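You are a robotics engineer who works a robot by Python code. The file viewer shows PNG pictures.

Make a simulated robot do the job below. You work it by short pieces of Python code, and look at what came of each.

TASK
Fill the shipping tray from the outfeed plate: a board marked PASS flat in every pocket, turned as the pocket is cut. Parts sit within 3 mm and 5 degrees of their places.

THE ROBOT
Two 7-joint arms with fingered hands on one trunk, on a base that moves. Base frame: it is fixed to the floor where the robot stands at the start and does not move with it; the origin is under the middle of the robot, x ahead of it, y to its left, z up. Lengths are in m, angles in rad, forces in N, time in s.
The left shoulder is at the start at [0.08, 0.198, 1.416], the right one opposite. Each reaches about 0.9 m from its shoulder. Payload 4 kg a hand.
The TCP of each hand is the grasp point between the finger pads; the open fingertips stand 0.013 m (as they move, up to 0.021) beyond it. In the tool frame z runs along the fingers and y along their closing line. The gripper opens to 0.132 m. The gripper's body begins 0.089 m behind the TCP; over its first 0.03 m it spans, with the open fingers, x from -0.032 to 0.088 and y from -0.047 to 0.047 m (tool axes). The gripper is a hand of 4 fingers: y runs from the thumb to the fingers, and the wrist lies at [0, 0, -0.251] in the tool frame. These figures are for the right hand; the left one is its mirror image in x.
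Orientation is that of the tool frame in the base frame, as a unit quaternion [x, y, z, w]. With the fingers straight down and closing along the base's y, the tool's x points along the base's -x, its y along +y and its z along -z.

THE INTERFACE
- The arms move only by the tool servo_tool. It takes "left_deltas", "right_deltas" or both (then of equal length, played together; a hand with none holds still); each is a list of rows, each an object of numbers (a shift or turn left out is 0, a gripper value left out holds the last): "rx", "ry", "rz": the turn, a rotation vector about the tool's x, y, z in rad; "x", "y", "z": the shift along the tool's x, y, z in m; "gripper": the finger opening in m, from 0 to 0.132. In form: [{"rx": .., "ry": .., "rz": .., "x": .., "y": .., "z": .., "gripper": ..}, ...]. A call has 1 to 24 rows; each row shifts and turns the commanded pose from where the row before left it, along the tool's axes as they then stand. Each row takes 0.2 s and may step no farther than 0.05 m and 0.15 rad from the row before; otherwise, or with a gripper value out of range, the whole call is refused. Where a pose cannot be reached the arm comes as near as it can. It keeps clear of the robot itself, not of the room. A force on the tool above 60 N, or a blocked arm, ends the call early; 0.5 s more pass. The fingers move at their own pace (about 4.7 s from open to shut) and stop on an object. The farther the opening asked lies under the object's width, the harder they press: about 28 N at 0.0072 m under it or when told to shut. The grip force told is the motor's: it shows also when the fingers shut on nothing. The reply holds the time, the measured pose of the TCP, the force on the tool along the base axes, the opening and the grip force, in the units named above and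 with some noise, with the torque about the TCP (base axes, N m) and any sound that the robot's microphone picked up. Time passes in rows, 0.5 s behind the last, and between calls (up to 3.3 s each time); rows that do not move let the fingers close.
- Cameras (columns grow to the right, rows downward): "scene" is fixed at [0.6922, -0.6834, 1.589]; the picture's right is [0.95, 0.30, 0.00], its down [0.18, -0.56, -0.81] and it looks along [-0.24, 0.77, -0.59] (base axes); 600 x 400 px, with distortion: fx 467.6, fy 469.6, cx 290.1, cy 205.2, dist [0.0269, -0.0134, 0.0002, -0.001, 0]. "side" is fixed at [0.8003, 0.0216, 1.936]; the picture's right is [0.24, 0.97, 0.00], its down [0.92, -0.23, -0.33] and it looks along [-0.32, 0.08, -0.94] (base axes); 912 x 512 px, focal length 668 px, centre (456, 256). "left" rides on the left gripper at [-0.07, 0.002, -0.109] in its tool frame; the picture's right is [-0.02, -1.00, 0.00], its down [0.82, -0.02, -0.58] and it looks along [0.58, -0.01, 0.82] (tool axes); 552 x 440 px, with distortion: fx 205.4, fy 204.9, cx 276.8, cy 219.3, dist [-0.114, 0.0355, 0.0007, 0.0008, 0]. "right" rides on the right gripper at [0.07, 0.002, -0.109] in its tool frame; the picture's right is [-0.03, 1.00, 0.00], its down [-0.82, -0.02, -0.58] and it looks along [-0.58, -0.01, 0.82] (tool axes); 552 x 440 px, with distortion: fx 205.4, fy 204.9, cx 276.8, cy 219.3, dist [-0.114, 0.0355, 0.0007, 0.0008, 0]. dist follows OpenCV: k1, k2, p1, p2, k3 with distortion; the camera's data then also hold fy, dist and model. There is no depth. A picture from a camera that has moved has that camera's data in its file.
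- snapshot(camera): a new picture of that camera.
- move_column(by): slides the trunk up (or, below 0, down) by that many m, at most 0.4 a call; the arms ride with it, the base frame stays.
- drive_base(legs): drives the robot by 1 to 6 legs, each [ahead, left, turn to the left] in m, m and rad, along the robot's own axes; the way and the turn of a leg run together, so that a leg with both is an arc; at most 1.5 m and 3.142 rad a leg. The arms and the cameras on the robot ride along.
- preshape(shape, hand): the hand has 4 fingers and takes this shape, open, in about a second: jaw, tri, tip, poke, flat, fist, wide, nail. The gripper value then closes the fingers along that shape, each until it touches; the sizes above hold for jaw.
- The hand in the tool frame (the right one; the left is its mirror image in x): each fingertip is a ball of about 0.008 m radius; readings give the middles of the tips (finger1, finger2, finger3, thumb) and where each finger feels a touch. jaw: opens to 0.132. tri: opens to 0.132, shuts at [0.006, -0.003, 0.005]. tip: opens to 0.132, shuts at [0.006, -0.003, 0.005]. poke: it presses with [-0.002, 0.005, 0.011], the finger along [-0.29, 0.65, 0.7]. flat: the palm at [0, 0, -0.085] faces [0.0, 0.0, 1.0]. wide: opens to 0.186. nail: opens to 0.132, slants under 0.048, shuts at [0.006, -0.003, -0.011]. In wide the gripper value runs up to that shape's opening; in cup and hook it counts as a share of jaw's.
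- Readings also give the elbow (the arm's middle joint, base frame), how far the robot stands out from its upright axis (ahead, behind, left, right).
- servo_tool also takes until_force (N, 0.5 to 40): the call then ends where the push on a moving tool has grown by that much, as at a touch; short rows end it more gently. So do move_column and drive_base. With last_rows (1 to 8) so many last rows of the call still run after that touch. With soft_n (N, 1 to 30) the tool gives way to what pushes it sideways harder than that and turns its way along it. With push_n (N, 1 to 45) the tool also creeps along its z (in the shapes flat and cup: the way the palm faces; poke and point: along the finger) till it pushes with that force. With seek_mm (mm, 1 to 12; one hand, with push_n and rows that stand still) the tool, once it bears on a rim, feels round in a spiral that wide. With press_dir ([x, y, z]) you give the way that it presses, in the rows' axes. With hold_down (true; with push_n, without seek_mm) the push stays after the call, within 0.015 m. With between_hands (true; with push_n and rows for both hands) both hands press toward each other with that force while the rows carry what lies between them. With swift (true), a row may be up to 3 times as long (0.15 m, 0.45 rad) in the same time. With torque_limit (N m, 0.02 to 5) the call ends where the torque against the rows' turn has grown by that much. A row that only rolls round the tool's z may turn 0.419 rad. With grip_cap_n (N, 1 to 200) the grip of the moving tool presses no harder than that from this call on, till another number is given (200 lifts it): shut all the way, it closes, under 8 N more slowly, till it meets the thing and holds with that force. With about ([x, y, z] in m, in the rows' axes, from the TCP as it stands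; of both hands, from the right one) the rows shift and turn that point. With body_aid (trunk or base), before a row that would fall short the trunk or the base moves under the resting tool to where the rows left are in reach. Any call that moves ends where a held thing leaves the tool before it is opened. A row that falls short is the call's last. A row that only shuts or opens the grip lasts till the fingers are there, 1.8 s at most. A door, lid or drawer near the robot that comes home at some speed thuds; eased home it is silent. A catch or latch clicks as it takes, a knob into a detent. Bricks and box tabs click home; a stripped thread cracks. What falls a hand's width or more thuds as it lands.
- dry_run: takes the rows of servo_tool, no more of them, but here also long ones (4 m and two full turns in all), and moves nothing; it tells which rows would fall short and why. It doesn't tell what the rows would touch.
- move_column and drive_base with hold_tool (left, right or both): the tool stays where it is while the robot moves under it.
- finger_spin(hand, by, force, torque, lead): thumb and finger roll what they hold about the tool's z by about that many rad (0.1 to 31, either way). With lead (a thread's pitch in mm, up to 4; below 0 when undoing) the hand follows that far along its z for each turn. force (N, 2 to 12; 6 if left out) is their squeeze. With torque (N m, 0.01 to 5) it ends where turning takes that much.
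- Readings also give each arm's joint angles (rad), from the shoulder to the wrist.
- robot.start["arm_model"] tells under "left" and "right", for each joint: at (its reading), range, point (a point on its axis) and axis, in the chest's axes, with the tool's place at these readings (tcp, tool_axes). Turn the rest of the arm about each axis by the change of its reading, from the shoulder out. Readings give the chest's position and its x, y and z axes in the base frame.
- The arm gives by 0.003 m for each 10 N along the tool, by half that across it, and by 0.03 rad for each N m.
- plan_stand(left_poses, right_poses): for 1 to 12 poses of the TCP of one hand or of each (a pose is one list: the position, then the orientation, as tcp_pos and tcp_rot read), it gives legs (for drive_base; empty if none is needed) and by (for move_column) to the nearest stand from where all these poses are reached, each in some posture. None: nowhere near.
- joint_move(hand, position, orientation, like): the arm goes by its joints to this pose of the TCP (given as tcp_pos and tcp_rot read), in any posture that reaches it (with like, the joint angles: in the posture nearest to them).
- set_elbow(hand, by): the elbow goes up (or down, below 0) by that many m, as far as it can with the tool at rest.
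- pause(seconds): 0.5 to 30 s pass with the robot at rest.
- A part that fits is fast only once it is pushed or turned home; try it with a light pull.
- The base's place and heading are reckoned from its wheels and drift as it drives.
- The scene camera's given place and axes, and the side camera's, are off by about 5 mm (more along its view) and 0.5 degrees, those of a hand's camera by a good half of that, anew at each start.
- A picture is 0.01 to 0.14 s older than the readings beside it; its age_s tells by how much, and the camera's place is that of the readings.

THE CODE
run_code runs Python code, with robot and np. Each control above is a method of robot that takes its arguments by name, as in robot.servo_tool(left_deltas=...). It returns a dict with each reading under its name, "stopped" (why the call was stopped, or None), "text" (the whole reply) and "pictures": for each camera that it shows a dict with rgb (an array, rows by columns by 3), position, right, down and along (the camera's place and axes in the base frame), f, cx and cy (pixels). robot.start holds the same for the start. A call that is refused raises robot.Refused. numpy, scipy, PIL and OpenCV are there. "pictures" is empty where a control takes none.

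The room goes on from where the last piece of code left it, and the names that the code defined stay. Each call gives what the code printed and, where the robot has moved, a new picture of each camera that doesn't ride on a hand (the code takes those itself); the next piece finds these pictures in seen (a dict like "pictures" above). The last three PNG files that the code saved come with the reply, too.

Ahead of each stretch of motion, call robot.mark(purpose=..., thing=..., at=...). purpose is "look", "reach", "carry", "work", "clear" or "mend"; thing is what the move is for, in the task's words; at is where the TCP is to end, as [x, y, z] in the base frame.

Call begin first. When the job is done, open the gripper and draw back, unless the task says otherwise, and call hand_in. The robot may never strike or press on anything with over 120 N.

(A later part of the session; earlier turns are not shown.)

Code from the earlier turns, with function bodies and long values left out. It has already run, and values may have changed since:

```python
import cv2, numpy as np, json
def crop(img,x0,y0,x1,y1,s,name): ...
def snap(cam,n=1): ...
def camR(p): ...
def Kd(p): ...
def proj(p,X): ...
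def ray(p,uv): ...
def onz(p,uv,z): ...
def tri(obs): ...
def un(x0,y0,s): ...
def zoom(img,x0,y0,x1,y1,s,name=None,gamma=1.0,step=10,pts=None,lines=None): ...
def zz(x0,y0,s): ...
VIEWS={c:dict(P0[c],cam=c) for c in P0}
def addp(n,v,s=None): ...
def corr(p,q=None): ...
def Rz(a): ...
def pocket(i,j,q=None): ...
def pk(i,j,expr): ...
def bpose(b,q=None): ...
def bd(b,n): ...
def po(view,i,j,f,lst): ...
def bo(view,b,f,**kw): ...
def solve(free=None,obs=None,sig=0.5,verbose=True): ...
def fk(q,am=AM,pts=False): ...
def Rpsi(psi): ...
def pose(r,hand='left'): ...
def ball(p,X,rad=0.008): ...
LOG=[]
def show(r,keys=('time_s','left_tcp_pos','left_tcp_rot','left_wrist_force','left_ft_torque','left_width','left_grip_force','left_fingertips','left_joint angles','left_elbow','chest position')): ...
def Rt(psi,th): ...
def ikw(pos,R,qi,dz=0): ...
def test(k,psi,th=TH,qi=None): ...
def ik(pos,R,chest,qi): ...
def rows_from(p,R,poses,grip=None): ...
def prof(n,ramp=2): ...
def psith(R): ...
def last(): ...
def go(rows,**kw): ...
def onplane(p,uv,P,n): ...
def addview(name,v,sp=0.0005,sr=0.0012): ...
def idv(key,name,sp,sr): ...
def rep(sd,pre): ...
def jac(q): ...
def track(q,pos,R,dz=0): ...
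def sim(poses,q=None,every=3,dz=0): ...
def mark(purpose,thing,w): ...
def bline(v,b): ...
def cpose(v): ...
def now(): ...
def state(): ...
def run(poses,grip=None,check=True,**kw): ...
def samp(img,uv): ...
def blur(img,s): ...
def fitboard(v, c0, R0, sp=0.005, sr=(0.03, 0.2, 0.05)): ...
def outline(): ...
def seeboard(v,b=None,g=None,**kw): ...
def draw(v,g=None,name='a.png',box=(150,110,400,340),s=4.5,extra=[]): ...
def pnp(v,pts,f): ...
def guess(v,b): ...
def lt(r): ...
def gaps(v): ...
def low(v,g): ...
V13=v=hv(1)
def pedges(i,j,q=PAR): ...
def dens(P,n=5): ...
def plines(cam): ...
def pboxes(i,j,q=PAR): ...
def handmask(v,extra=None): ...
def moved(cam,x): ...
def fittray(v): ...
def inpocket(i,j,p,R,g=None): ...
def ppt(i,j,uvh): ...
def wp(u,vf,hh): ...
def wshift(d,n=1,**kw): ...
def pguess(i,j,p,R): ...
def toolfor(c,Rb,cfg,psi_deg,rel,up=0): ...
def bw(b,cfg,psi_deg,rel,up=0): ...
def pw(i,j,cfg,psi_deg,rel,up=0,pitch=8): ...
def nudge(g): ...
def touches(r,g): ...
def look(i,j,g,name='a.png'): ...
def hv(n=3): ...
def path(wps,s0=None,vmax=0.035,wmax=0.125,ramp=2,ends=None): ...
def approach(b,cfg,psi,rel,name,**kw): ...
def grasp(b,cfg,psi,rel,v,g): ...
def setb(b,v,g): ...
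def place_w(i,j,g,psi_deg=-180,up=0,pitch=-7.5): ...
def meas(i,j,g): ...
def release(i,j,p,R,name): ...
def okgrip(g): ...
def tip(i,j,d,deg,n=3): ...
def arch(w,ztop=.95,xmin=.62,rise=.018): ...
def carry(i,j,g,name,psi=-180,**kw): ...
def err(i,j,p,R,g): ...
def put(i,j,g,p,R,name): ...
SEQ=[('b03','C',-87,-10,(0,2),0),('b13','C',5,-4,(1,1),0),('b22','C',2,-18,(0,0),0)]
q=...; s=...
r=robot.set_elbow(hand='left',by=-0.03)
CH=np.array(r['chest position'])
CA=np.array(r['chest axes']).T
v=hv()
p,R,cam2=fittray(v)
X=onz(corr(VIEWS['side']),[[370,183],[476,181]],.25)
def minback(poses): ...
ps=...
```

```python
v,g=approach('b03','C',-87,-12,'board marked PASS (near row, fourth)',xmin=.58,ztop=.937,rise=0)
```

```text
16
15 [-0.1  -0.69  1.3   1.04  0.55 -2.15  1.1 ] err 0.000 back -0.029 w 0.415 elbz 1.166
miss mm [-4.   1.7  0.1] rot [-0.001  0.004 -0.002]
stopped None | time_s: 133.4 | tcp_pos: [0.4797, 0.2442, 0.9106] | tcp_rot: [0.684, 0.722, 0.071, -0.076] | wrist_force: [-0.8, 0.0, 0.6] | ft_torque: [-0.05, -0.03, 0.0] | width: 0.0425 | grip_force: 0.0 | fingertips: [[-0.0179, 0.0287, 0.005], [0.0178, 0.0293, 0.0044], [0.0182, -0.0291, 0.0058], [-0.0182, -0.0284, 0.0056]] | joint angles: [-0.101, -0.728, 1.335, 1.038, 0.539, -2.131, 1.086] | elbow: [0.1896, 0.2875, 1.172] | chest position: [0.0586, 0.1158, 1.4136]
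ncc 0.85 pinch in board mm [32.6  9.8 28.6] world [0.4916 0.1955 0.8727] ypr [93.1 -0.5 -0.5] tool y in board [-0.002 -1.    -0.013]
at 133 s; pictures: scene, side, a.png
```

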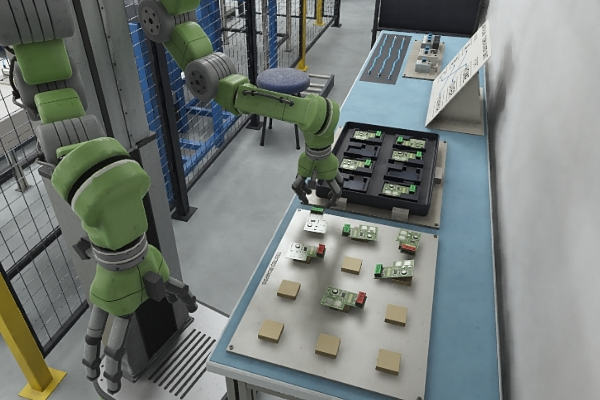

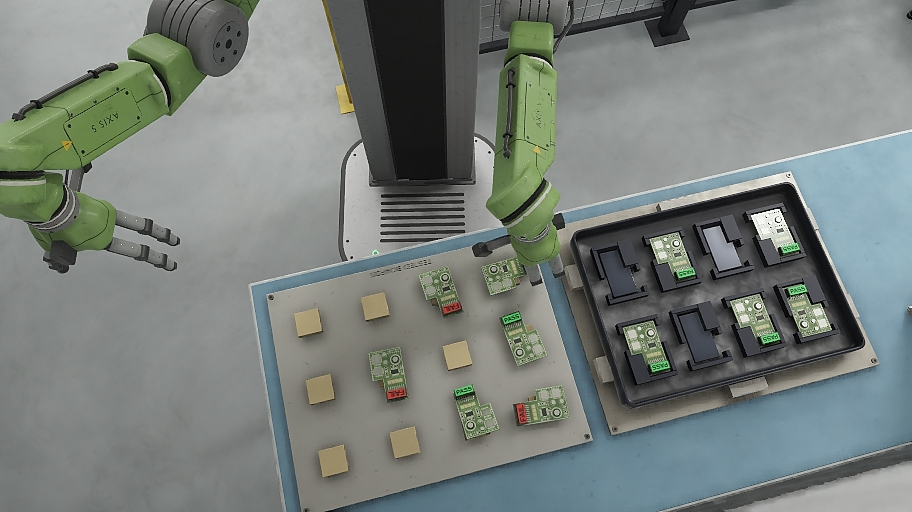

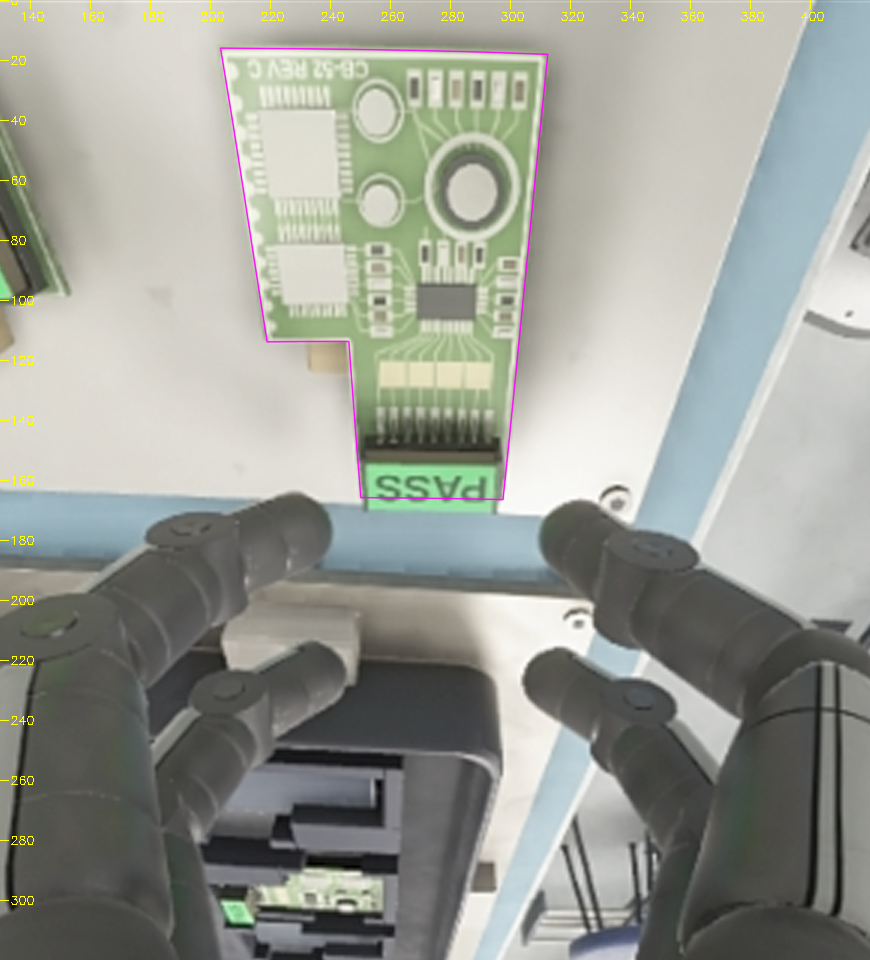

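```python
BIAS=np.array([.0006,.0026,-.0008])
g=grasp('b03','C',-87,-12,v,g); okgrip(g)
v,g,p,R=carry(0,2,g,'board marked PASS to the near row, third pocket',psi=0,xmin=.55,ztop=.945)
```

```text
miss mm [-0.2 -1.4  1.1] rot [ 0.004 -0.005 -0.   ]
stopped None | time_s: 135.2 | tcp_pos: [0.4801, 0.2423, 0.8915] | tcp_rot: [0.683, 0.722, 0.074, -0.075] | wrist_force: [-0.6, -0.4, 0.3] | ft_torque: [-0.01, 0.02, 0.02] | width: 0.0425 | grip_force: 0.1 | fingertips: [[-0.0179, 0.0287, 0.005], [0.0178, 0.0293, 0.0044], [0.0182, -0.0291, 0.0058], [-0.0182, -0.0284, 0.0056]] | joint angles: [-0.11, -0.698, 1.279, 1.021, 0.496, -2.061, 1.063] | elbow: [0.1917, 0.2869, 1.1657] | chest position: [0.0588, 0.1158, 1.4136]
ncc 0.86 pinch in board mm [30.2  9.2  8.8] world [0.4924 0.195  0.8736] ypr [93.2 -0.2 -0.8] tool y in board [-0.002 -1.    -0.009]
stopped None | time_s: 137.6 | tcp_pos: [0.4823, 0.2436, 0.8908] | tcp_rot: [0.683, 0.722, 0.074, -0.075] | wrist_force: [-0.1, 0.3, 0.1] | ft_torque: [-0.01, 0.0, 0.0] | width: 0.0186 | grip_force: 18.0 | fingertips: [[-0.0187, 0.0198, 0.0036], [0.0179, 0.004, 0.0041], [0.0183, -0.0057, 0.0033], [-0.0197, -0.0215, 0.0054]] | touch: [[-0.0178, 0.0145, 0.0047], None, None, [-0.0196, -0.0159, 0.0045]] | joint angles: [-0.106, -0.689, 1.272, 1.016, 0.492, -2.056, 1.058] | elbow: [0.1901, 0.2857, 1.1638] | chest position: [0.0587, 0.1158, 1.4136]
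ncc 0.81 pinch in board mm [31.   8.1  6.4] world [0.4932 0.1951 0.874 ] ypr [92.6 -1.5 -0.7] tool y in board [ 0.008 -1.    -0.01 ]
  touch in board [31.2 -6.4  6.6] from ball centre [ 1.   5.3 -0.9]
  touch in board [29.2 24.   6.7] from ball centre [-0.  -5.6  0.8]
miss mm [-0.7 -0.2  0.3] rot [-0.001 -0.003  0.001]
stopped None | time_s: 138.8 | tcp_pos: [0.4819, 0.2426, 0.9146] | tcp_rot: [0.683, 0.722, 0.074, -0.075] | wrist_force: [-0.6, 0.2, -0.3] | ft_torque: [0.0, -0.02, 0.0] | width: 0.0186 | grip_force: 17.9 | fingertips: [[-0.0187, 0.0198, 0.0036], [0.0179, 0.004, 0.0041], [0.0183, -0.0057, 0.0033], [-0.0197, -0.0215, 0.0054]] | touch: [[-0.0181, 0.0148, 0.0051], None, None, [-0.0187, -0.016, 0.005]] | joint angles: [-0.103, -0.723, 1.333, 1.051, 0.543, -2.149, 1.096] | elbow: [0.1913, 0.2873, 1.1685] | chest position: [0.0577, 0.115, 1.4127]
ncc 0.81 pinch in board mm [31.   8.1  6.4] world [0.4924 0.195  0.8979] ypr [92.9 -2.   0.1] tool y in board [ 0.005 -1.     0.005]
[0.09  0.088 0.085 0.086 0.093 0.104 0.114 0.123 0.13  0.138 0.147 0.157 0.164 0.167 0.168]
15 0.00031656808373280165
14 [ 0.8  -0.04  1.18  0.4   0.65 -2.27  1.8 ] err 0.000 back 0.073 w 0.528 elbz 1.208
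[0.09  0.088 0.085 0.086 0.093 0.104 0.114 0.123 0.13  0.138 0.147 0.157 0.164 0.167 0.168]
miss mm [ 0.8  1.9 -2.6] rot [-0.009  0.003  0.002]
stopped None | time_s: 142.4 | tcp_pos: [0.4906, 0.548, 0.9226] | tcp_rot: [-0.005, 0.988, -0.005, -0.155] | wrist_force: [0.7, -0.1, -0.3] | ft_torque: [-0.03, -0.01, 0.02] | width: 0.0186 | grip_force: 18.5 | fingertips: [[-0.0187, 0.0198, 0.0036], [0.0179, 0.004, 0.0041], [0.0183, -0.0057, 0.0033], [-0.0197, -0.0215, 0.0054]] | touch: [[-0.0181, 0.0141, 0.0046], None, None, [-0.0194, -0.015, 0.004]] | joint angles: [0.806, -0.033, 1.189, 0.384, 0.649, -2.26, 1.791] | elbow: [0.313, 0.3825, 1.2082] | chest position: [0.0589, 0.117, 1.4105]
ncc 0.70 pinch in board mm [30.9  8.4  6.6] world [0.5358 0.5566 0.9007] ypr [180.   -7.6   0.3] tool y in board [ 0.01  -1.    -0.006]
tray fit n 832 score 0.86 tcp shift mm [ 2.5  1.8 -0.9] rot [ 0.0012 -0.0003  0.0017]
board in pocket mm [-2.6 -1.4 20.3] ypr [-0.2 -7.6  0.2]
{'A': [-43.9, 24.7, 14.9], 'B': [-44.1, -27.2, 14.7], 'C': [1.5, -27.4, 20.8], 'E': [38.8, -10.5, 25.8], 'F': [38.9, 24.5, 25.9]}
pinch above wall mm 23.6
at 142 s; pictures: scene, side, a.png
```

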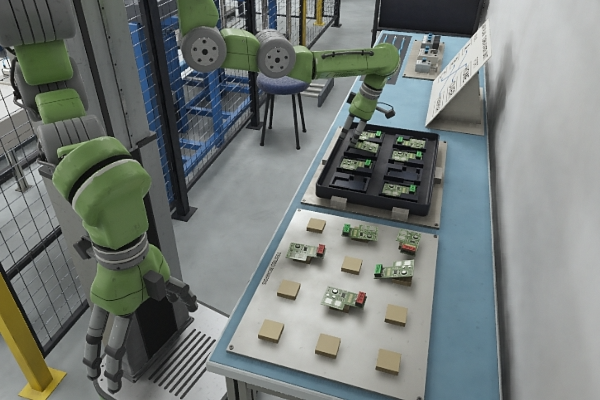

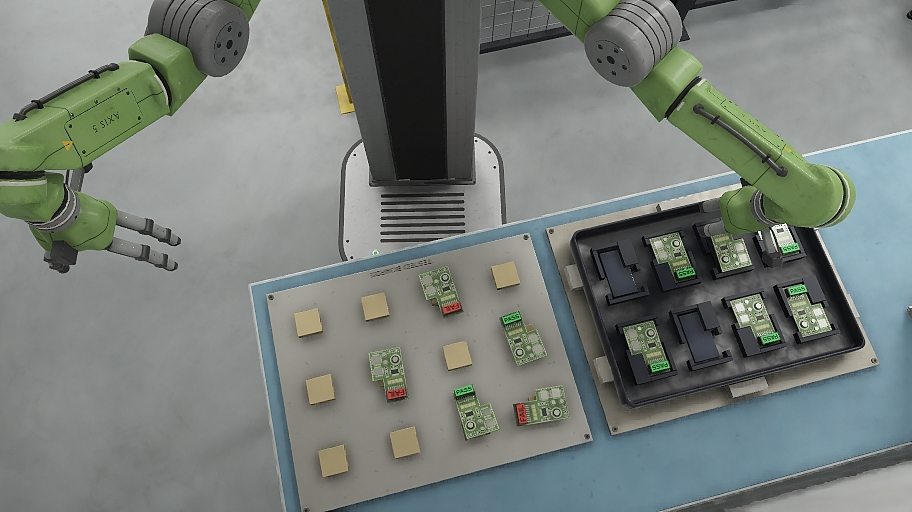

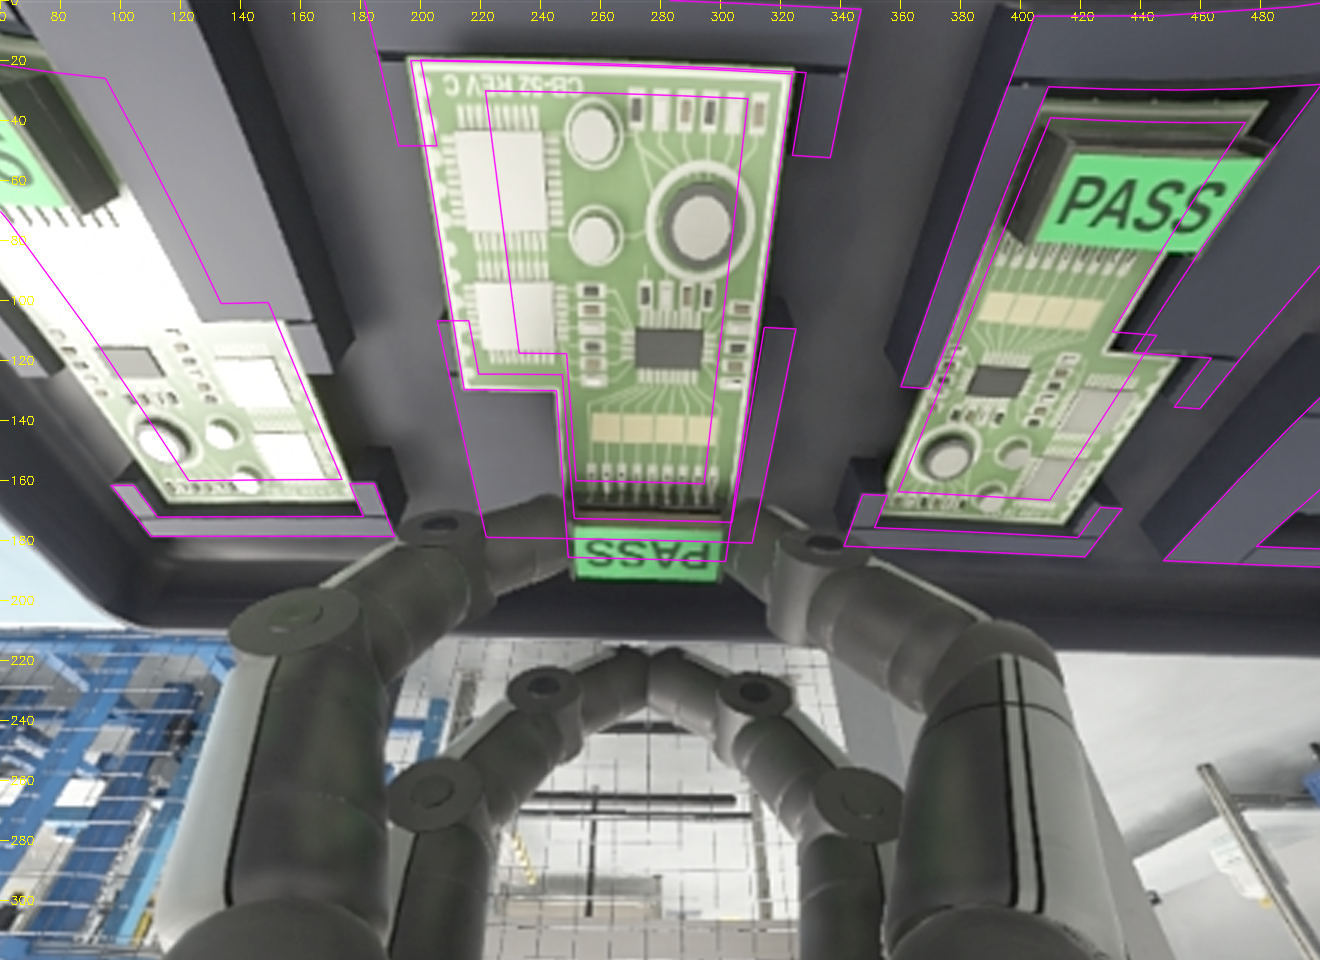

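```python
v,g,p,R=put(0,2,g,p,R,'board in the near row, third pocket')
```

```text
ncc 0.70 pinch in board mm [30.9  8.4  6.6] world [0.5347 0.5555 0.8991] ypr [-180.    -7.7    0.2] tool y in board [ 0.011 -1.    -0.007]
tray fit n 825 score 0.87 tcp shift mm [ 0.5  2.  -1.9] rot [ 0.0005 -0.008  -0.0001]
board in pocket mm [ 0.2 -0.4 18.1] ypr [-0.2 -7.2  0.1]
{'A': [-41.1, 25.7, 12.9], 'B': [-41.3, -26.2, 12.8], 'C': [4.3, -26.4, 18.6], 'E': [41.7, -9.6, 23.4], 'F': [41.8, 25.4, 23.5]}
to go mm [  0.1  -0.2 -10.9] yaw 0.004
stopped None | time_s: 144.7 | tcp_pos: [0.4891, 0.5468, 0.9098] | tcp_rot: [-0.005, 0.988, -0.005, -0.155] | wrist_force: [-0.1, -0.6, -0.5] | ft_torque: [0.0, 0.02, -0.01] | width: 0.0186 | grip_force: 18.4 | fingertips: [[-0.0187, 0.0198, 0.0036], [0.0179, 0.004, 0.0041], [0.0183, -0.0057, 0.0033], [-0.0197, -0.0215, 0.0054]] | touch: [[-0.0173, 0.0153, 0.0051], None, None, [-0.019, -0.0162, 0.0049]] | joint angles: [0.803, -0.033, 1.155, 0.393, 0.627, -2.222, 1.772] | elbow: [0.3083, 0.3814, 1.2023] | chest position: [0.0588, 0.1172, 1.4105]
ncc 0.72 pinch in board mm [31.   8.4  6.5] world [0.5347 0.5556 0.8887] ypr [-180.    -8.     0.2] tool y in board [ 0.009 -1.    -0.004]
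tray fit n 761 score 0.91 tcp shift mm [ 2.1  0.9 -1.5] rot [-0.0001 -0.0014  0.0029]
board in pocket mm [-1.2  0.5  7.8] ypr [-0.  -7.9  0.2]
{'A': [-42.6, 26.5, 2.2], 'B': [-42.6, -25.4, 2.0], 'C': [3.0, -25.5, 8.3], 'E': [40.2, -8.5, 13.5], 'F': [40.2, 26.5, 13.6]}
to go mm [-1.3  0.7 -0.9] yaw 0.001
stopped None | time_s: 146.2 | tcp_pos: [0.4892, 0.5467, 0.9098] | tcp_rot: [-0.005, 0.988, -0.005, -0.155] | wrist_force: [0.0, -0.5, 0.8] | ft_torque: [-0.02, -0.04, 0.0] | width: 0.0402 | grip_force: 0.0 | fingertips: [[-0.0176, 0.0277, 0.0055], [0.0181, 0.0284, 0.0048], [0.0177, -0.0271, 0.005], [-0.0184, -0.0274, 0.0047]] | joint angles: [0.803, -0.033, 1.157, 0.393, 0.627, -2.222, 1.772] | elbow: [0.3083, 0.3814, 1.2023] | chest position: [0.0588, 0.1171, 1.4105]
ncc 0.73 pinch in board mm [29.   7.8 16.3] world [0.534  0.5552 0.8835] ypr [-179.9    0.3   -0.3] tool y in board [ 0.008 -1.    -0.011]
tray fit n 787 score 0.89 tcp shift mm [ 2.4  0.8 -1.5] rot [ 0.0002 -0.0006  0.002 ]
board in pocket mm [-0.7  1.   2.5] ypr [-0.   0.3 -0.3]
{'A': [-42.5, 27.0, 2.6], 'B': [-42.5, -24.9, 2.9], 'C': [3.5, -24.9, 2.6], 'E': [41.1, -8.0, 2.3], 'F': [41.1, 27.0, 2.2]}
pinch above wall mm 11.3
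at 146 s; pictures: scene, side, a.png
```

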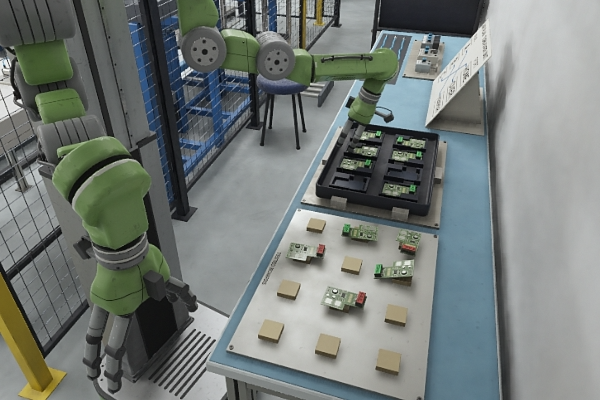

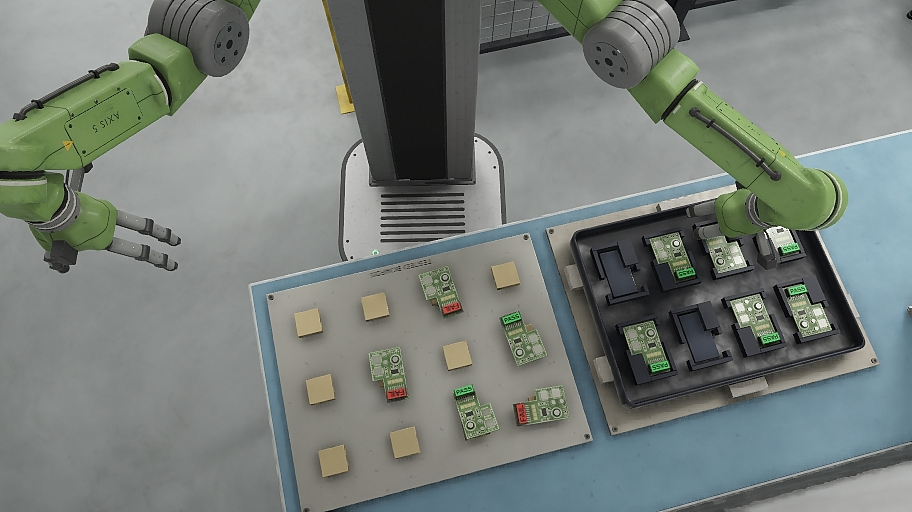

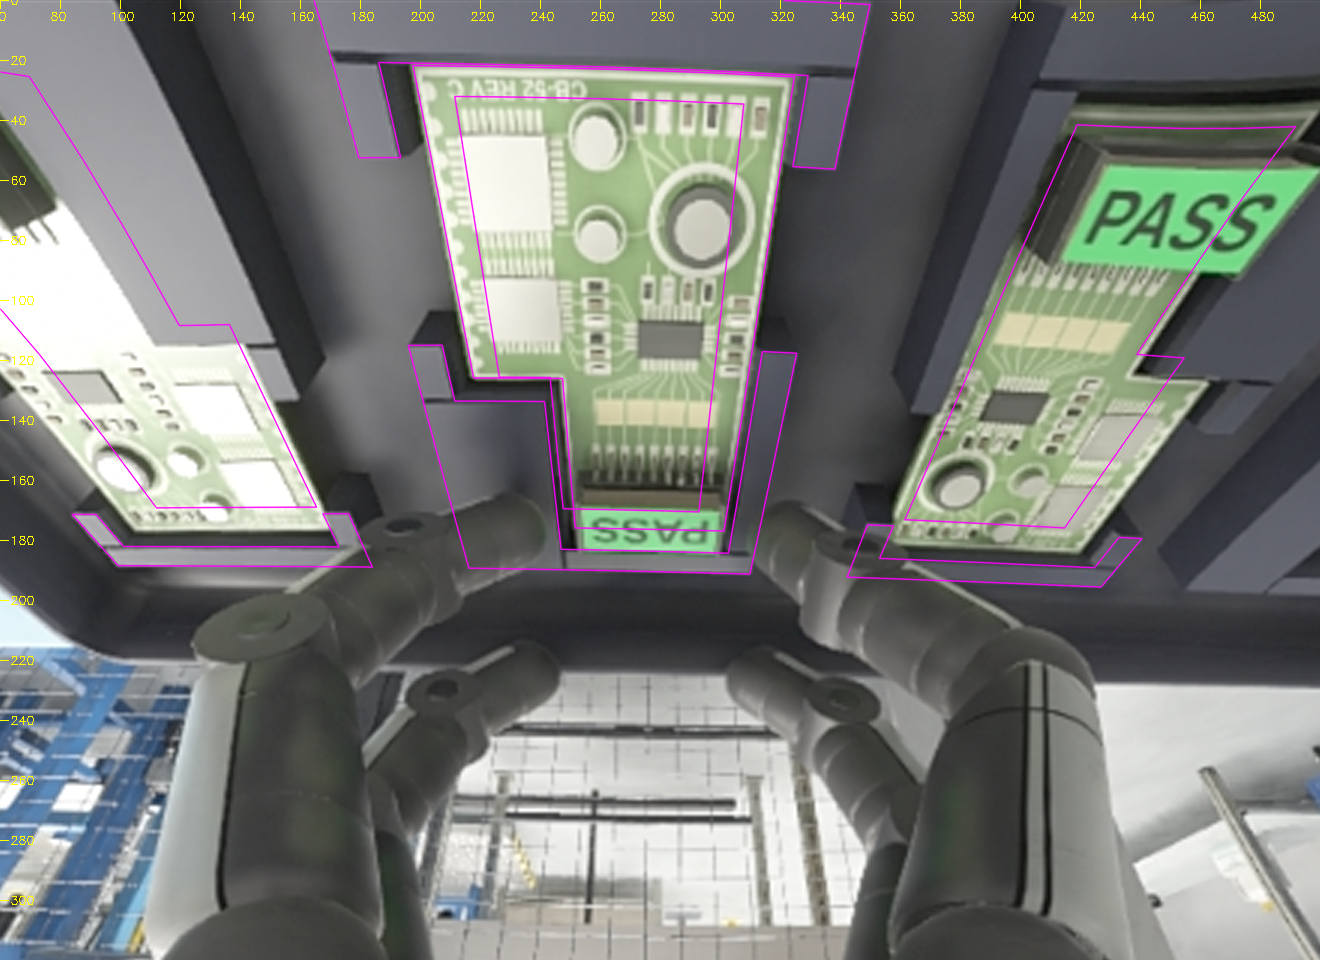

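```python
BIAS=np.array([.0018,.0016,-.0014])
v,g=approach('b13','C',5,-6,'board marked PASS (middle row, fourth)',xmin=.55,ztop=.942)
```

```text
14
13 [-0.06 -0.3   1.42  0.39  0.68 -1.97  2.59] err 0.000 back 0.028 w 0.491 elbz 1.212
miss mm [-1.  -0.2 -3.5] rot [ 0.002 -0.001  0.001]
stopped None | time_s: 150.1 | tcp_pos: [0.552, 0.1764, 0.906] | tcp_rot: [-0.046, 0.998, -0.001, -0.053] | wrist_force: [0.0, 0.2, 0.6] | ft_torque: [0.03, 0.03, 0.02] | width: 0.042 | grip_force: 0.1 | fingertips: [[-0.0179, 0.0296, 0.0048], [0.018, 0.0293, 0.0054], [0.018, -0.029, 0.0051], [-0.0181, -0.0293, 0.0054]] | joint angles: [-0.059, -0.325, 1.412, 0.449, 0.698, -2.0, 2.602] | elbow: [0.2862, 0.2635, 1.2011] | chest position: [0.0584, 0.1152, 1.4085]
ncc 0.74 pinch in board mm [30.8  6.7 25.7] world [0.5996 0.1864 0.8716] ypr [-174.4   -1.    -1. ] tool y in board [-0.005 -1.    -0.015]
at 150 s; pictures: scene, side, a.png
```

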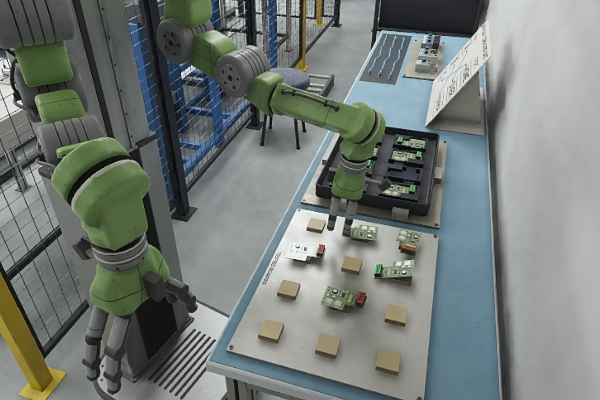

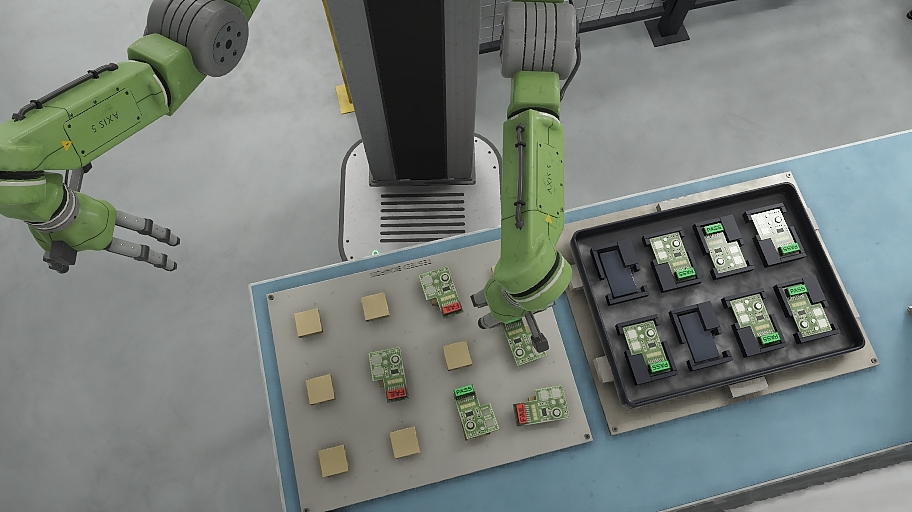

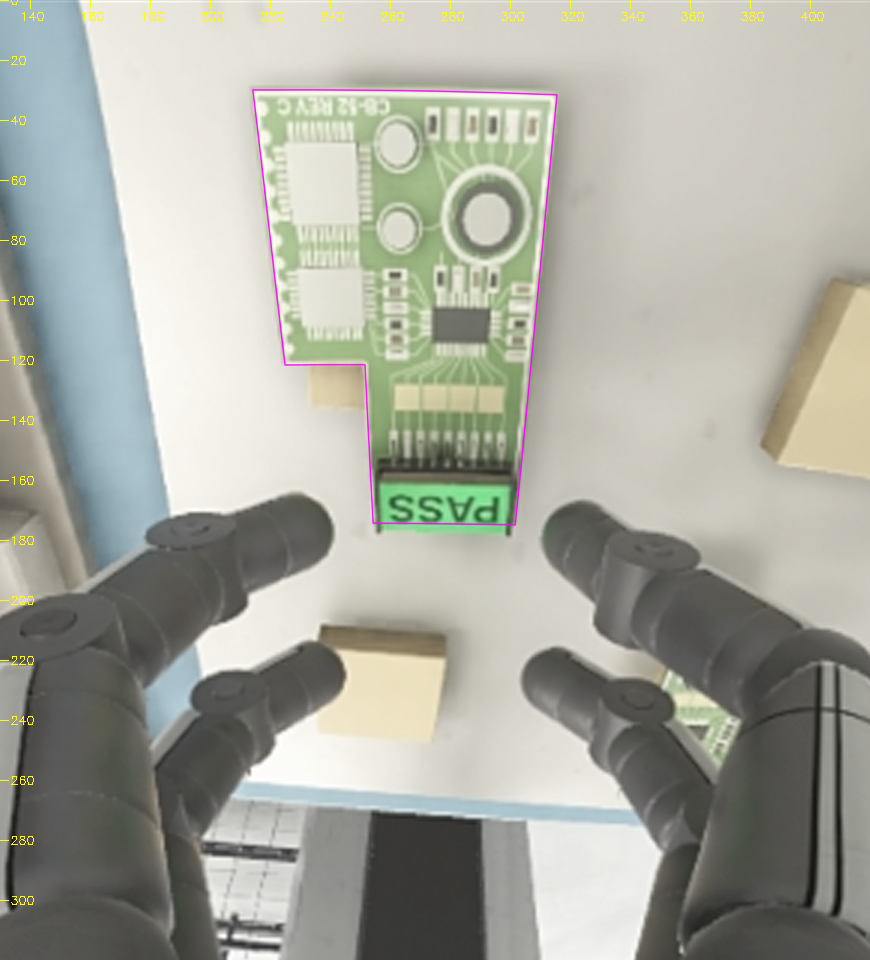

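```python
GP=np.array([0.031,0.0082,0.0084])
g=grasp('b13','C',5,-6,v,g); okgrip(g)
v,g,p,R=carry(1,1,g,'board marked PASS to the far row, second pocket',psi=0,xmin=.55,ztop=.945)
```

```text
miss mm [ 0.4 -1.   1.3] rot [ 0.003  0.003 -0.005]
stopped None | time_s: 151.2 | tcp_pos: [0.5525, 0.173, 0.8895] | tcp_rot: [-0.046, 0.998, -0.001, -0.053] | wrist_force: [-0.2, 0.2, -0.7] | ft_torque: [-0.01, -0.02, 0.0] | width: 0.042 | grip_force: 0.1 | fingertips: [[-0.0179, 0.0296, 0.0048], [0.018, 0.0293, 0.0054], [0.018, -0.029, 0.0051], [-0.0181, -0.0293, 0.0054]] | joint angles: [-0.066, -0.297, 1.356, 0.44, 0.672, -1.951, 2.581] | elbow: [0.2854, 0.2595, 1.1956] | chest position: [0.0584, 0.1152, 1.4085]
ncc 0.74 pinch in board mm [30.3  9.5  9.4] world [0.5992 0.1867 0.8727] ypr [-174.5   -0.3   -0.7] tool y in board [-0.005 -1.    -0.009]
stopped None | time_s: 153.6 | tcp_pos: [0.5515, 0.1749, 0.8899] | tcp_rot: [-0.046, 0.998, -0.001, -0.053] | wrist_force: [0.2, 0.1, -0.1] | ft_torque: [-0.02, 0.0, 0.01] | width: 0.0168 | grip_force: 17.6 | fingertips: [[-0.0181, 0.0203, 0.0051], [0.0176, 0.0039, 0.0047], [0.0182, -0.006, 0.0042], [-0.018, -0.0204, 0.0052]] | touch: [[-0.0181, 0.0159, 0.005], None, None, [-0.0177, -0.015, 0.0042]] | joint angles: [-0.065, -0.304, 1.358, 0.443, 0.67, -1.948, 2.578] | elbow: [0.2858, 0.2639, 1.1972] | chest position: [0.0584, 0.1152, 1.4085]
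ncc 0.70 pinch in board mm [31.1  9.   7.7] world [0.5995 0.1867 0.8737] ypr [-174.8   -1.    -0.5] tool y in board [ 0.001 -1.    -0.005]
  touch in board [31.  -6.9  7.6] from ball centre [-0.   4.4  0.1]
  touch in board [31.3 24.   8.6] from ball centre [ 0.2 -5.4  1. ]
miss mm [ 0.1 -0.1  0.5] rot [ 0.004 -0.002 -0.001]
stopped None | time_s: 154.8 | tcp_pos: [0.5514, 0.1727, 0.9142] | tcp_rot: [-0.046, 0.998, -0.001, -0.052] | wrist_force: [-0.4, 0.6, -0.2] | ft_torque: [-0.03, 0.02, 0.04] | width: 0.0168 | grip_force: 17.9 | fingertips: [[-0.0181, 0.0203, 0.0051], [0.0176, 0.0039, 0.0047], [0.0182, -0.006, 0.0042], [-0.018, -0.0204, 0.0052]] | touch: [[-0.0185, 0.0155, 0.0048], None, None, [-0.018, -0.0149, 0.0049]] | joint angles: [-0.066, -0.335, 1.443, 0.44, 0.707, -2.016, 2.618] | elbow: [0.2841, 0.2628, 1.2083] | chest position: [0.0584, 0.1152, 1.4085]
ncc 0.70 pinch in board mm [31.1  9.   7.6] world [0.5995 0.1865 0.8976] ypr [-174.9   -2.2   -0.4] tool y in board [ 0.002 -1.    -0.003]
[0.129 0.127 0.126 0.129 0.136 0.148 0.162 0.18  0.2   0.215 0.222 0.223]
12 0.04149106271077592
11 [ 0.53  0.3   0.91  0.29  0.65 -2.09  1.97] err 0.000 back 0.120 w 0.575 elbz 1.227
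[0.129 0.127 0.126 0.129 0.136 0.148 0.162 0.18  0.2   0.215 0.222 0.223]
miss mm [-0.1  1.5 -4.3] rot [-0.005 -0.004  0.002]
stopped None | time_s: 158.4 | tcp_pos: [0.6207, 0.4573, 0.9199] | tcp_rot: [-0.004, 0.995, -0.002, -0.096] | wrist_force: [0.9, -0.1, -0.2] | ft_torque: [-0.02, 0.0, -0.01] | width: 0.0168 | grip_force: 17.9 | fingertips: [[-0.0181, 0.0203, 0.0051], [0.0176, 0.0039, 0.0047], [0.0182, -0.006, 0.0042], [-0.018, -0.0204, 0.0052]] | touch: [[-0.0179, 0.0158, 0.0047], None, None, [-0.0176, -0.0149, 0.0054]] | joint angles: [0.545, 0.274, 0.97, 0.236, 0.63, -2.044, 1.936] | elbow: [0.3808, 0.3652, 1.2285] | chest position: [0.0597, 0.1151, 1.4135]
ncc 0.66 pinch in board mm [31.1  9.1  7.7] world [0.6681 0.4655 0.8987] ypr [-179.8   -7.2    0.1] tool y in board [ 0.004 -1.    -0.003]
tray fit n 1159 score 1.02 tcp shift mm [ 1.1  2.  -0.8] rot [ 0.0012  0.0003 -0.0009]
board in pocket mm [ 0.8 -1.9 18.4] ypr [-0.  -7.2  0. ]
{'A': [-40.6, 24.1, 13.2], 'B': [-40.7, -27.9, 13.2], 'C': [5.0, -27.9, 19.0], 'E': [42.3, -11.0, 23.7], 'F': [42.3, 24.0, 23.7]}
pinch above wall mm 22.7
at 158 s; pictures: scene, side, a.png
```

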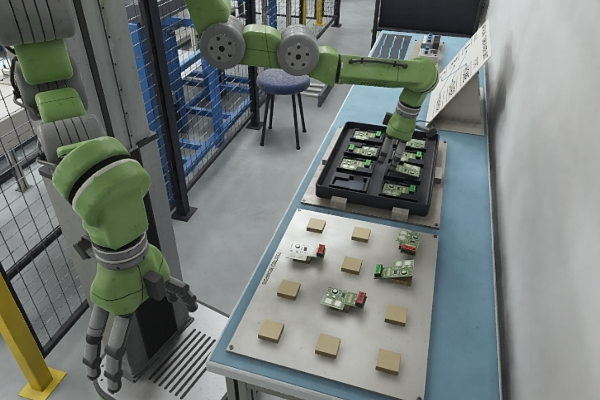

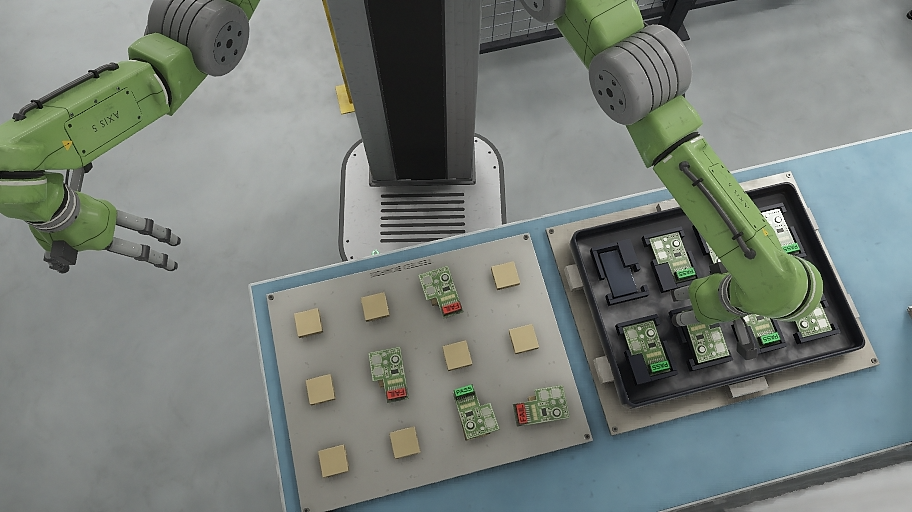

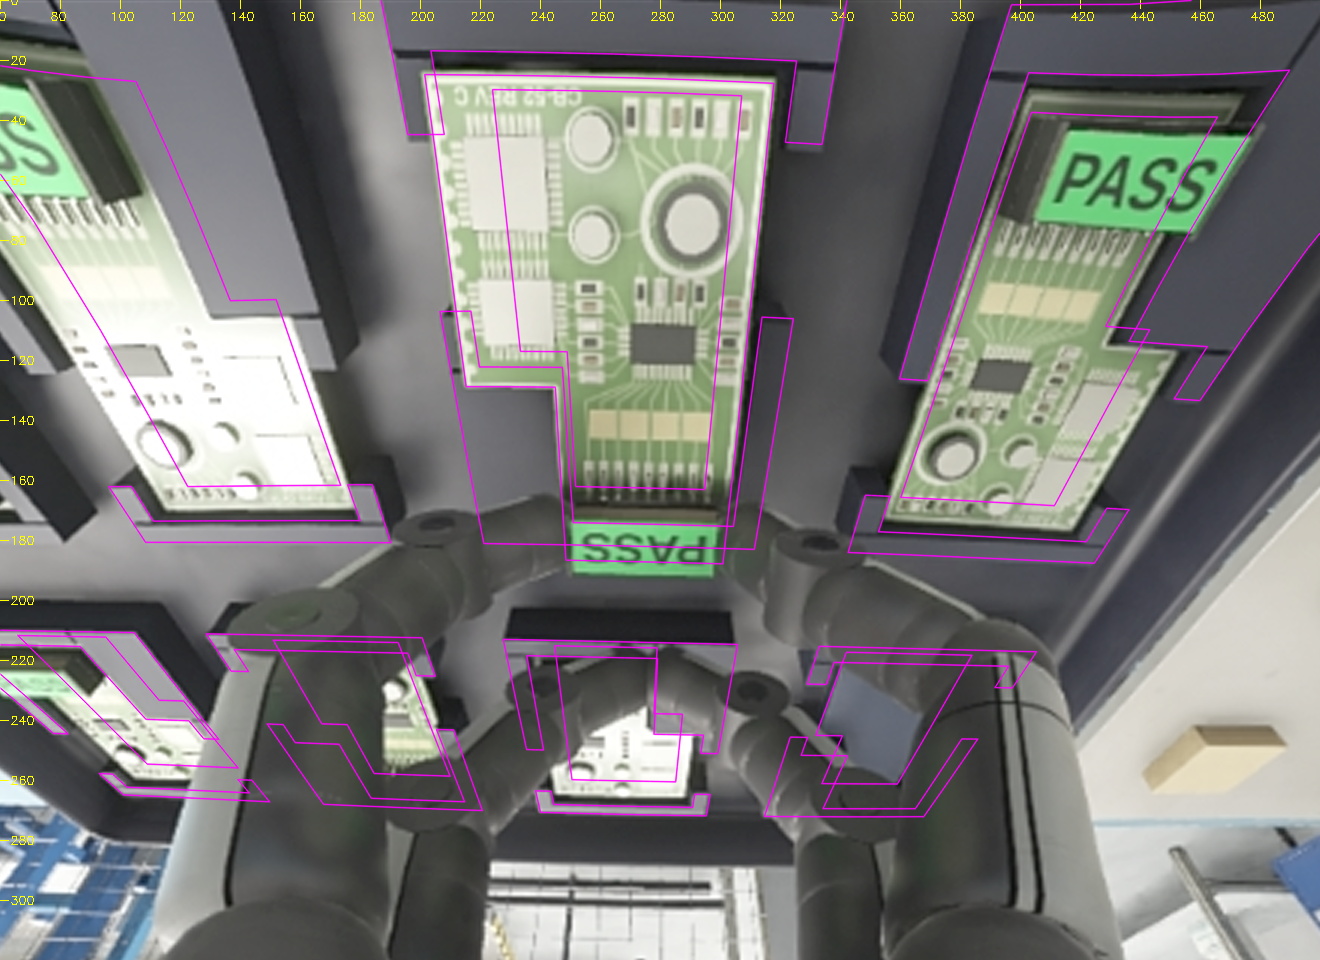

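```python
v,g,p,R=put(1,1,g,p,R,'board in the far row, second pocket')
```

```text
ncc 0.66 pinch in board mm [31.1  9.1  7.8] world [0.6677 0.4634 0.8988] ypr [-179.8   -7.2    0.1] tool y in board [ 0.004 -1.    -0.004]
tray fit n 1194 score 1.00 tcp shift mm [ 0.3  2.3 -1.1] rot [ 0.0014  0.0002 -0.001 ]
board in pocket mm [ 2.1 -0.2 18.3] ypr [-0.1 -7.2  0. ]
{'A': [-39.4, 25.8, 13.1], 'B': [-39.4, -26.2, 13.1], 'C': [6.2, -26.2, 18.9], 'E': [43.5, -9.3, 23.6], 'F': [43.6, 25.7, 23.6]}
to go mm [  2.   -0.  -12.3] yaw 0.001
ncc 0.66 pinch in board mm [31.1  9.1  7.8] world [0.6687 0.4627 0.8986] ypr [-179.7   -7.2    0.3] tool y in board [ 0.004 -1.    -0.004]
tray fit n 1169 score 0.98 tcp shift mm [ 1.   3.1 -1.5] rot [ 0.0043  0.0005 -0.0018]
board in pocket mm [ 0.3 -0.3 17.7] ypr [-0.  -7.2  0. ]
{'A': [-41.2, 25.7, 12.5], 'B': [-41.2, -26.2, 12.5], 'C': [4.4, -26.3, 18.2], 'E': [41.7, -9.3, 23.0], 'F': [41.7, 25.7, 23.0]}
to go mm [  0.2  -0.1 -11.7] yaw 0.001
stopped None | time_s: 161.1 | tcp_pos: [0.6222, 0.454, 0.9089] | tcp_rot: [-0.004, 0.995, -0.002, -0.097] | wrist_force: [0.3, -0.2, -1.0] | ft_torque: [-0.02, 0.03, 0.01] | width: 0.0168 | grip_force: 17.8 | fingertips: [[-0.0181, 0.0203, 0.0051], [0.0176, 0.0039, 0.0047], [0.0182, -0.006, 0.0042], [-0.018, -0.0204, 0.0052]] | touch: [[-0.0177, 0.0154, 0.0049], None, None, [-0.0178, -0.0154, 0.0058]] | joint angles: [0.539, 0.291, 0.915, 0.255, 0.616, -2.016, 1.927] | elbow: [0.3856, 0.3596, 1.2261] | chest position: [0.0597, 0.1152, 1.4135]
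ncc 0.68 pinch in board mm [31.1  9.   7.7] world [0.6685 0.4631 0.8885] ypr [-179.7   -6.9    0.4] tool y in board [ 0.003 -1.     0.   ]
tray fit n 1096 score 0.98 tcp shift mm [ 1.7  2.  -2. ] rot [ 0.0017  0.     -0.0004]
board in pocket mm [-0.3  0.4  7.1] ypr [ 0.1 -6.9  0.3]
{'A': [-41.8, 26.3, 2.2], 'B': [-41.7, -25.7, 2.0], 'C': [4.0, -25.6, 7.5], 'E': [41.3, -8.6, 12.1], 'F': [41.2, 26.4, 12.2]}
to go mm [-0.4  0.6 -0.9] yaw -0.001
stopped None | time_s: 162.6 | tcp_pos: [0.6222, 0.454, 0.909] | tcp_rot: [-0.004, 0.995, -0.002, -0.096] | wrist_force: [-0.1, 0.3, -0.2] | ft_torque: [0.01, 0.0, 0.02] | width: 0.0401 | grip_force: 0.0 | fingertips: [[-0.0179, 0.0282, 0.006], [0.0176, 0.0278, 0.005], [0.0177, -0.0266, 0.0049], [-0.0181, -0.0283, 0.0049]] | joint angles: [0.539, 0.288, 0.916, 0.255, 0.616, -2.016, 1.927] | elbow: [0.3837, 0.3595, 1.2255] | chest position: [0.0597, 0.1152, 1.4135]
ncc 0.73 pinch in board mm [29.5  8.9 16.4] world [0.6681 0.4633 0.8837] ypr [-179.6   -0.1   -0.5] tool y in board [ 0.002 -1.    -0.014]
tray fit n 1285 score 0.99 tcp shift mm [ 1.8  1.9 -2. ] rot [0.0015 0.0002 0.0003]
board in pocket mm [0.2 0.3 2.3] ypr [ 0.1 -0.1 -0.6]
{'A': [-41.7, 26.2, 2.0], 'B': [-41.5, -25.8, 2.5], 'C': [4.5, -25.7, 2.6], 'E': [42.0, -8.6, 2.5], 'F': [41.9, 26.4, 2.1]}
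pinch above wall mm 11.3
at 163 s; pictures: scene, side, a.png
```

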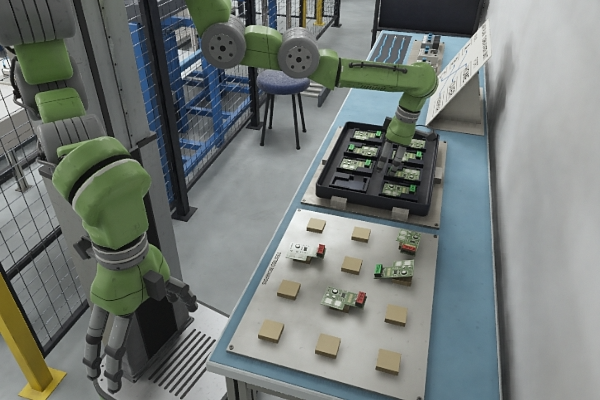

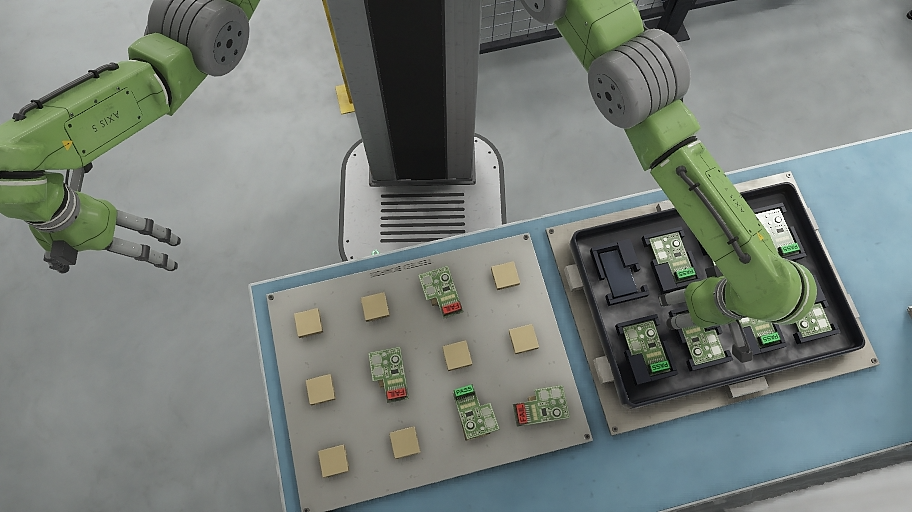

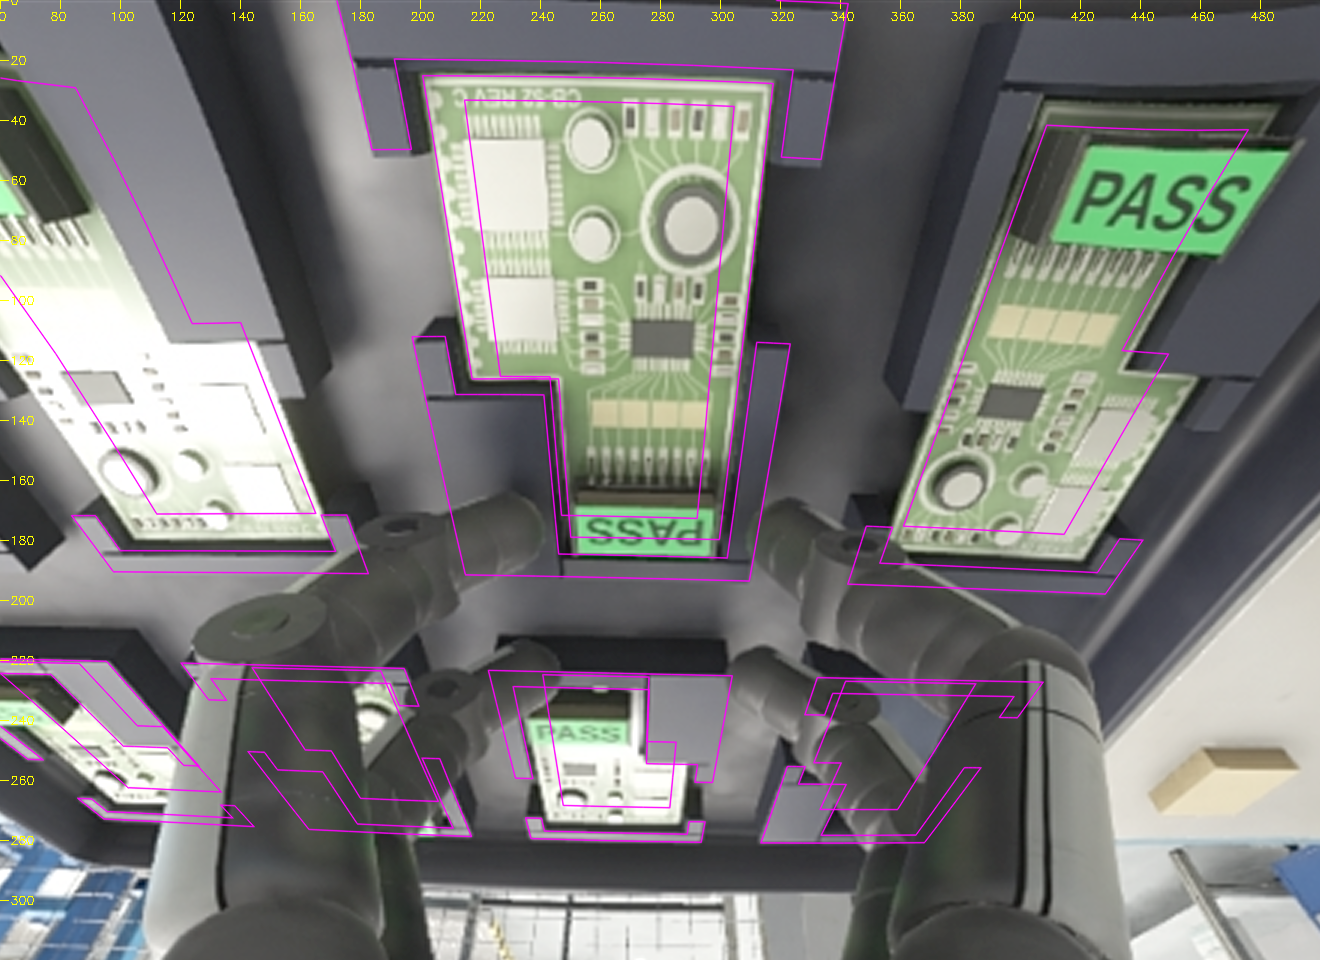

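```python
print(bw('b22','C',2,-42))
v,g=approach('b22','C',2,-42,'last board marked PASS (leaning on its pad)',xmin=.55,ztop=.94)
p,R=cpose(v); print(onz(corr(V13),[[259,181],[299,182]],.8717))
```

```text
[ 0.6645  0.0741  0.871   0.0413 -0.3719]
15
12 [-0.14  1.2  -0.24  0.3   0.77 -1.94  2.58] err 0.029 back 0.225 w 0.646 elbz 1.267
13 [-0.15  1.19 -0.24  0.29  0.74 -1.89  2.55] err 0.054 back 0.224 w 0.646 elbz 1.263
14 [-0.15  1.19 -0.25  0.28  0.73 -1.87  2.54] err 0.062 back 0.224 w 0.647 elbz 1.262
Traceback (most recent call last):
  File "code70", line 3, in <module>
    v,g=approach('b22','C',2,-42,'last board marked PASS (leaning on its pad)',xmin=.55,ztop=.94)
        ~~~~~~~~^^^^^^^^^^^^^^^^^^^^^^^^^^^^^^^^^^^^^^^^^^^^^^^^^^^^^^^^^^^^^^^^^^^^^^^^^^^^^^^^^
  File "code48", line 26, in approach
    r=run(ps,.042); assert not r['stopped']
  File "code20", line 13, in run
    if not d['text'].startswith('every row'): raise RuntimeError(d['text'])
                                              ^^^^^^^^^^^^^^^^^^^^^^^^^^^^^
RuntimeError: left hand would fall short: row 13, 14 (row 13: the arm is stretched; short by 0.01 m and 0.0 rad; the last pose is in reach with the trunk moved by -0.05 m; with body_aid the robot looks for a place from which the rows are in reach)
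left fingertips at the last pose, as now bent (base frame): [[0.663, 0.105, 0.89], [0.629, 0.102, 0.904], [0.632, 0.046, 0.904], [0.665, 0.048, 0.89]]
at 163 s; pictures: scene, side
```

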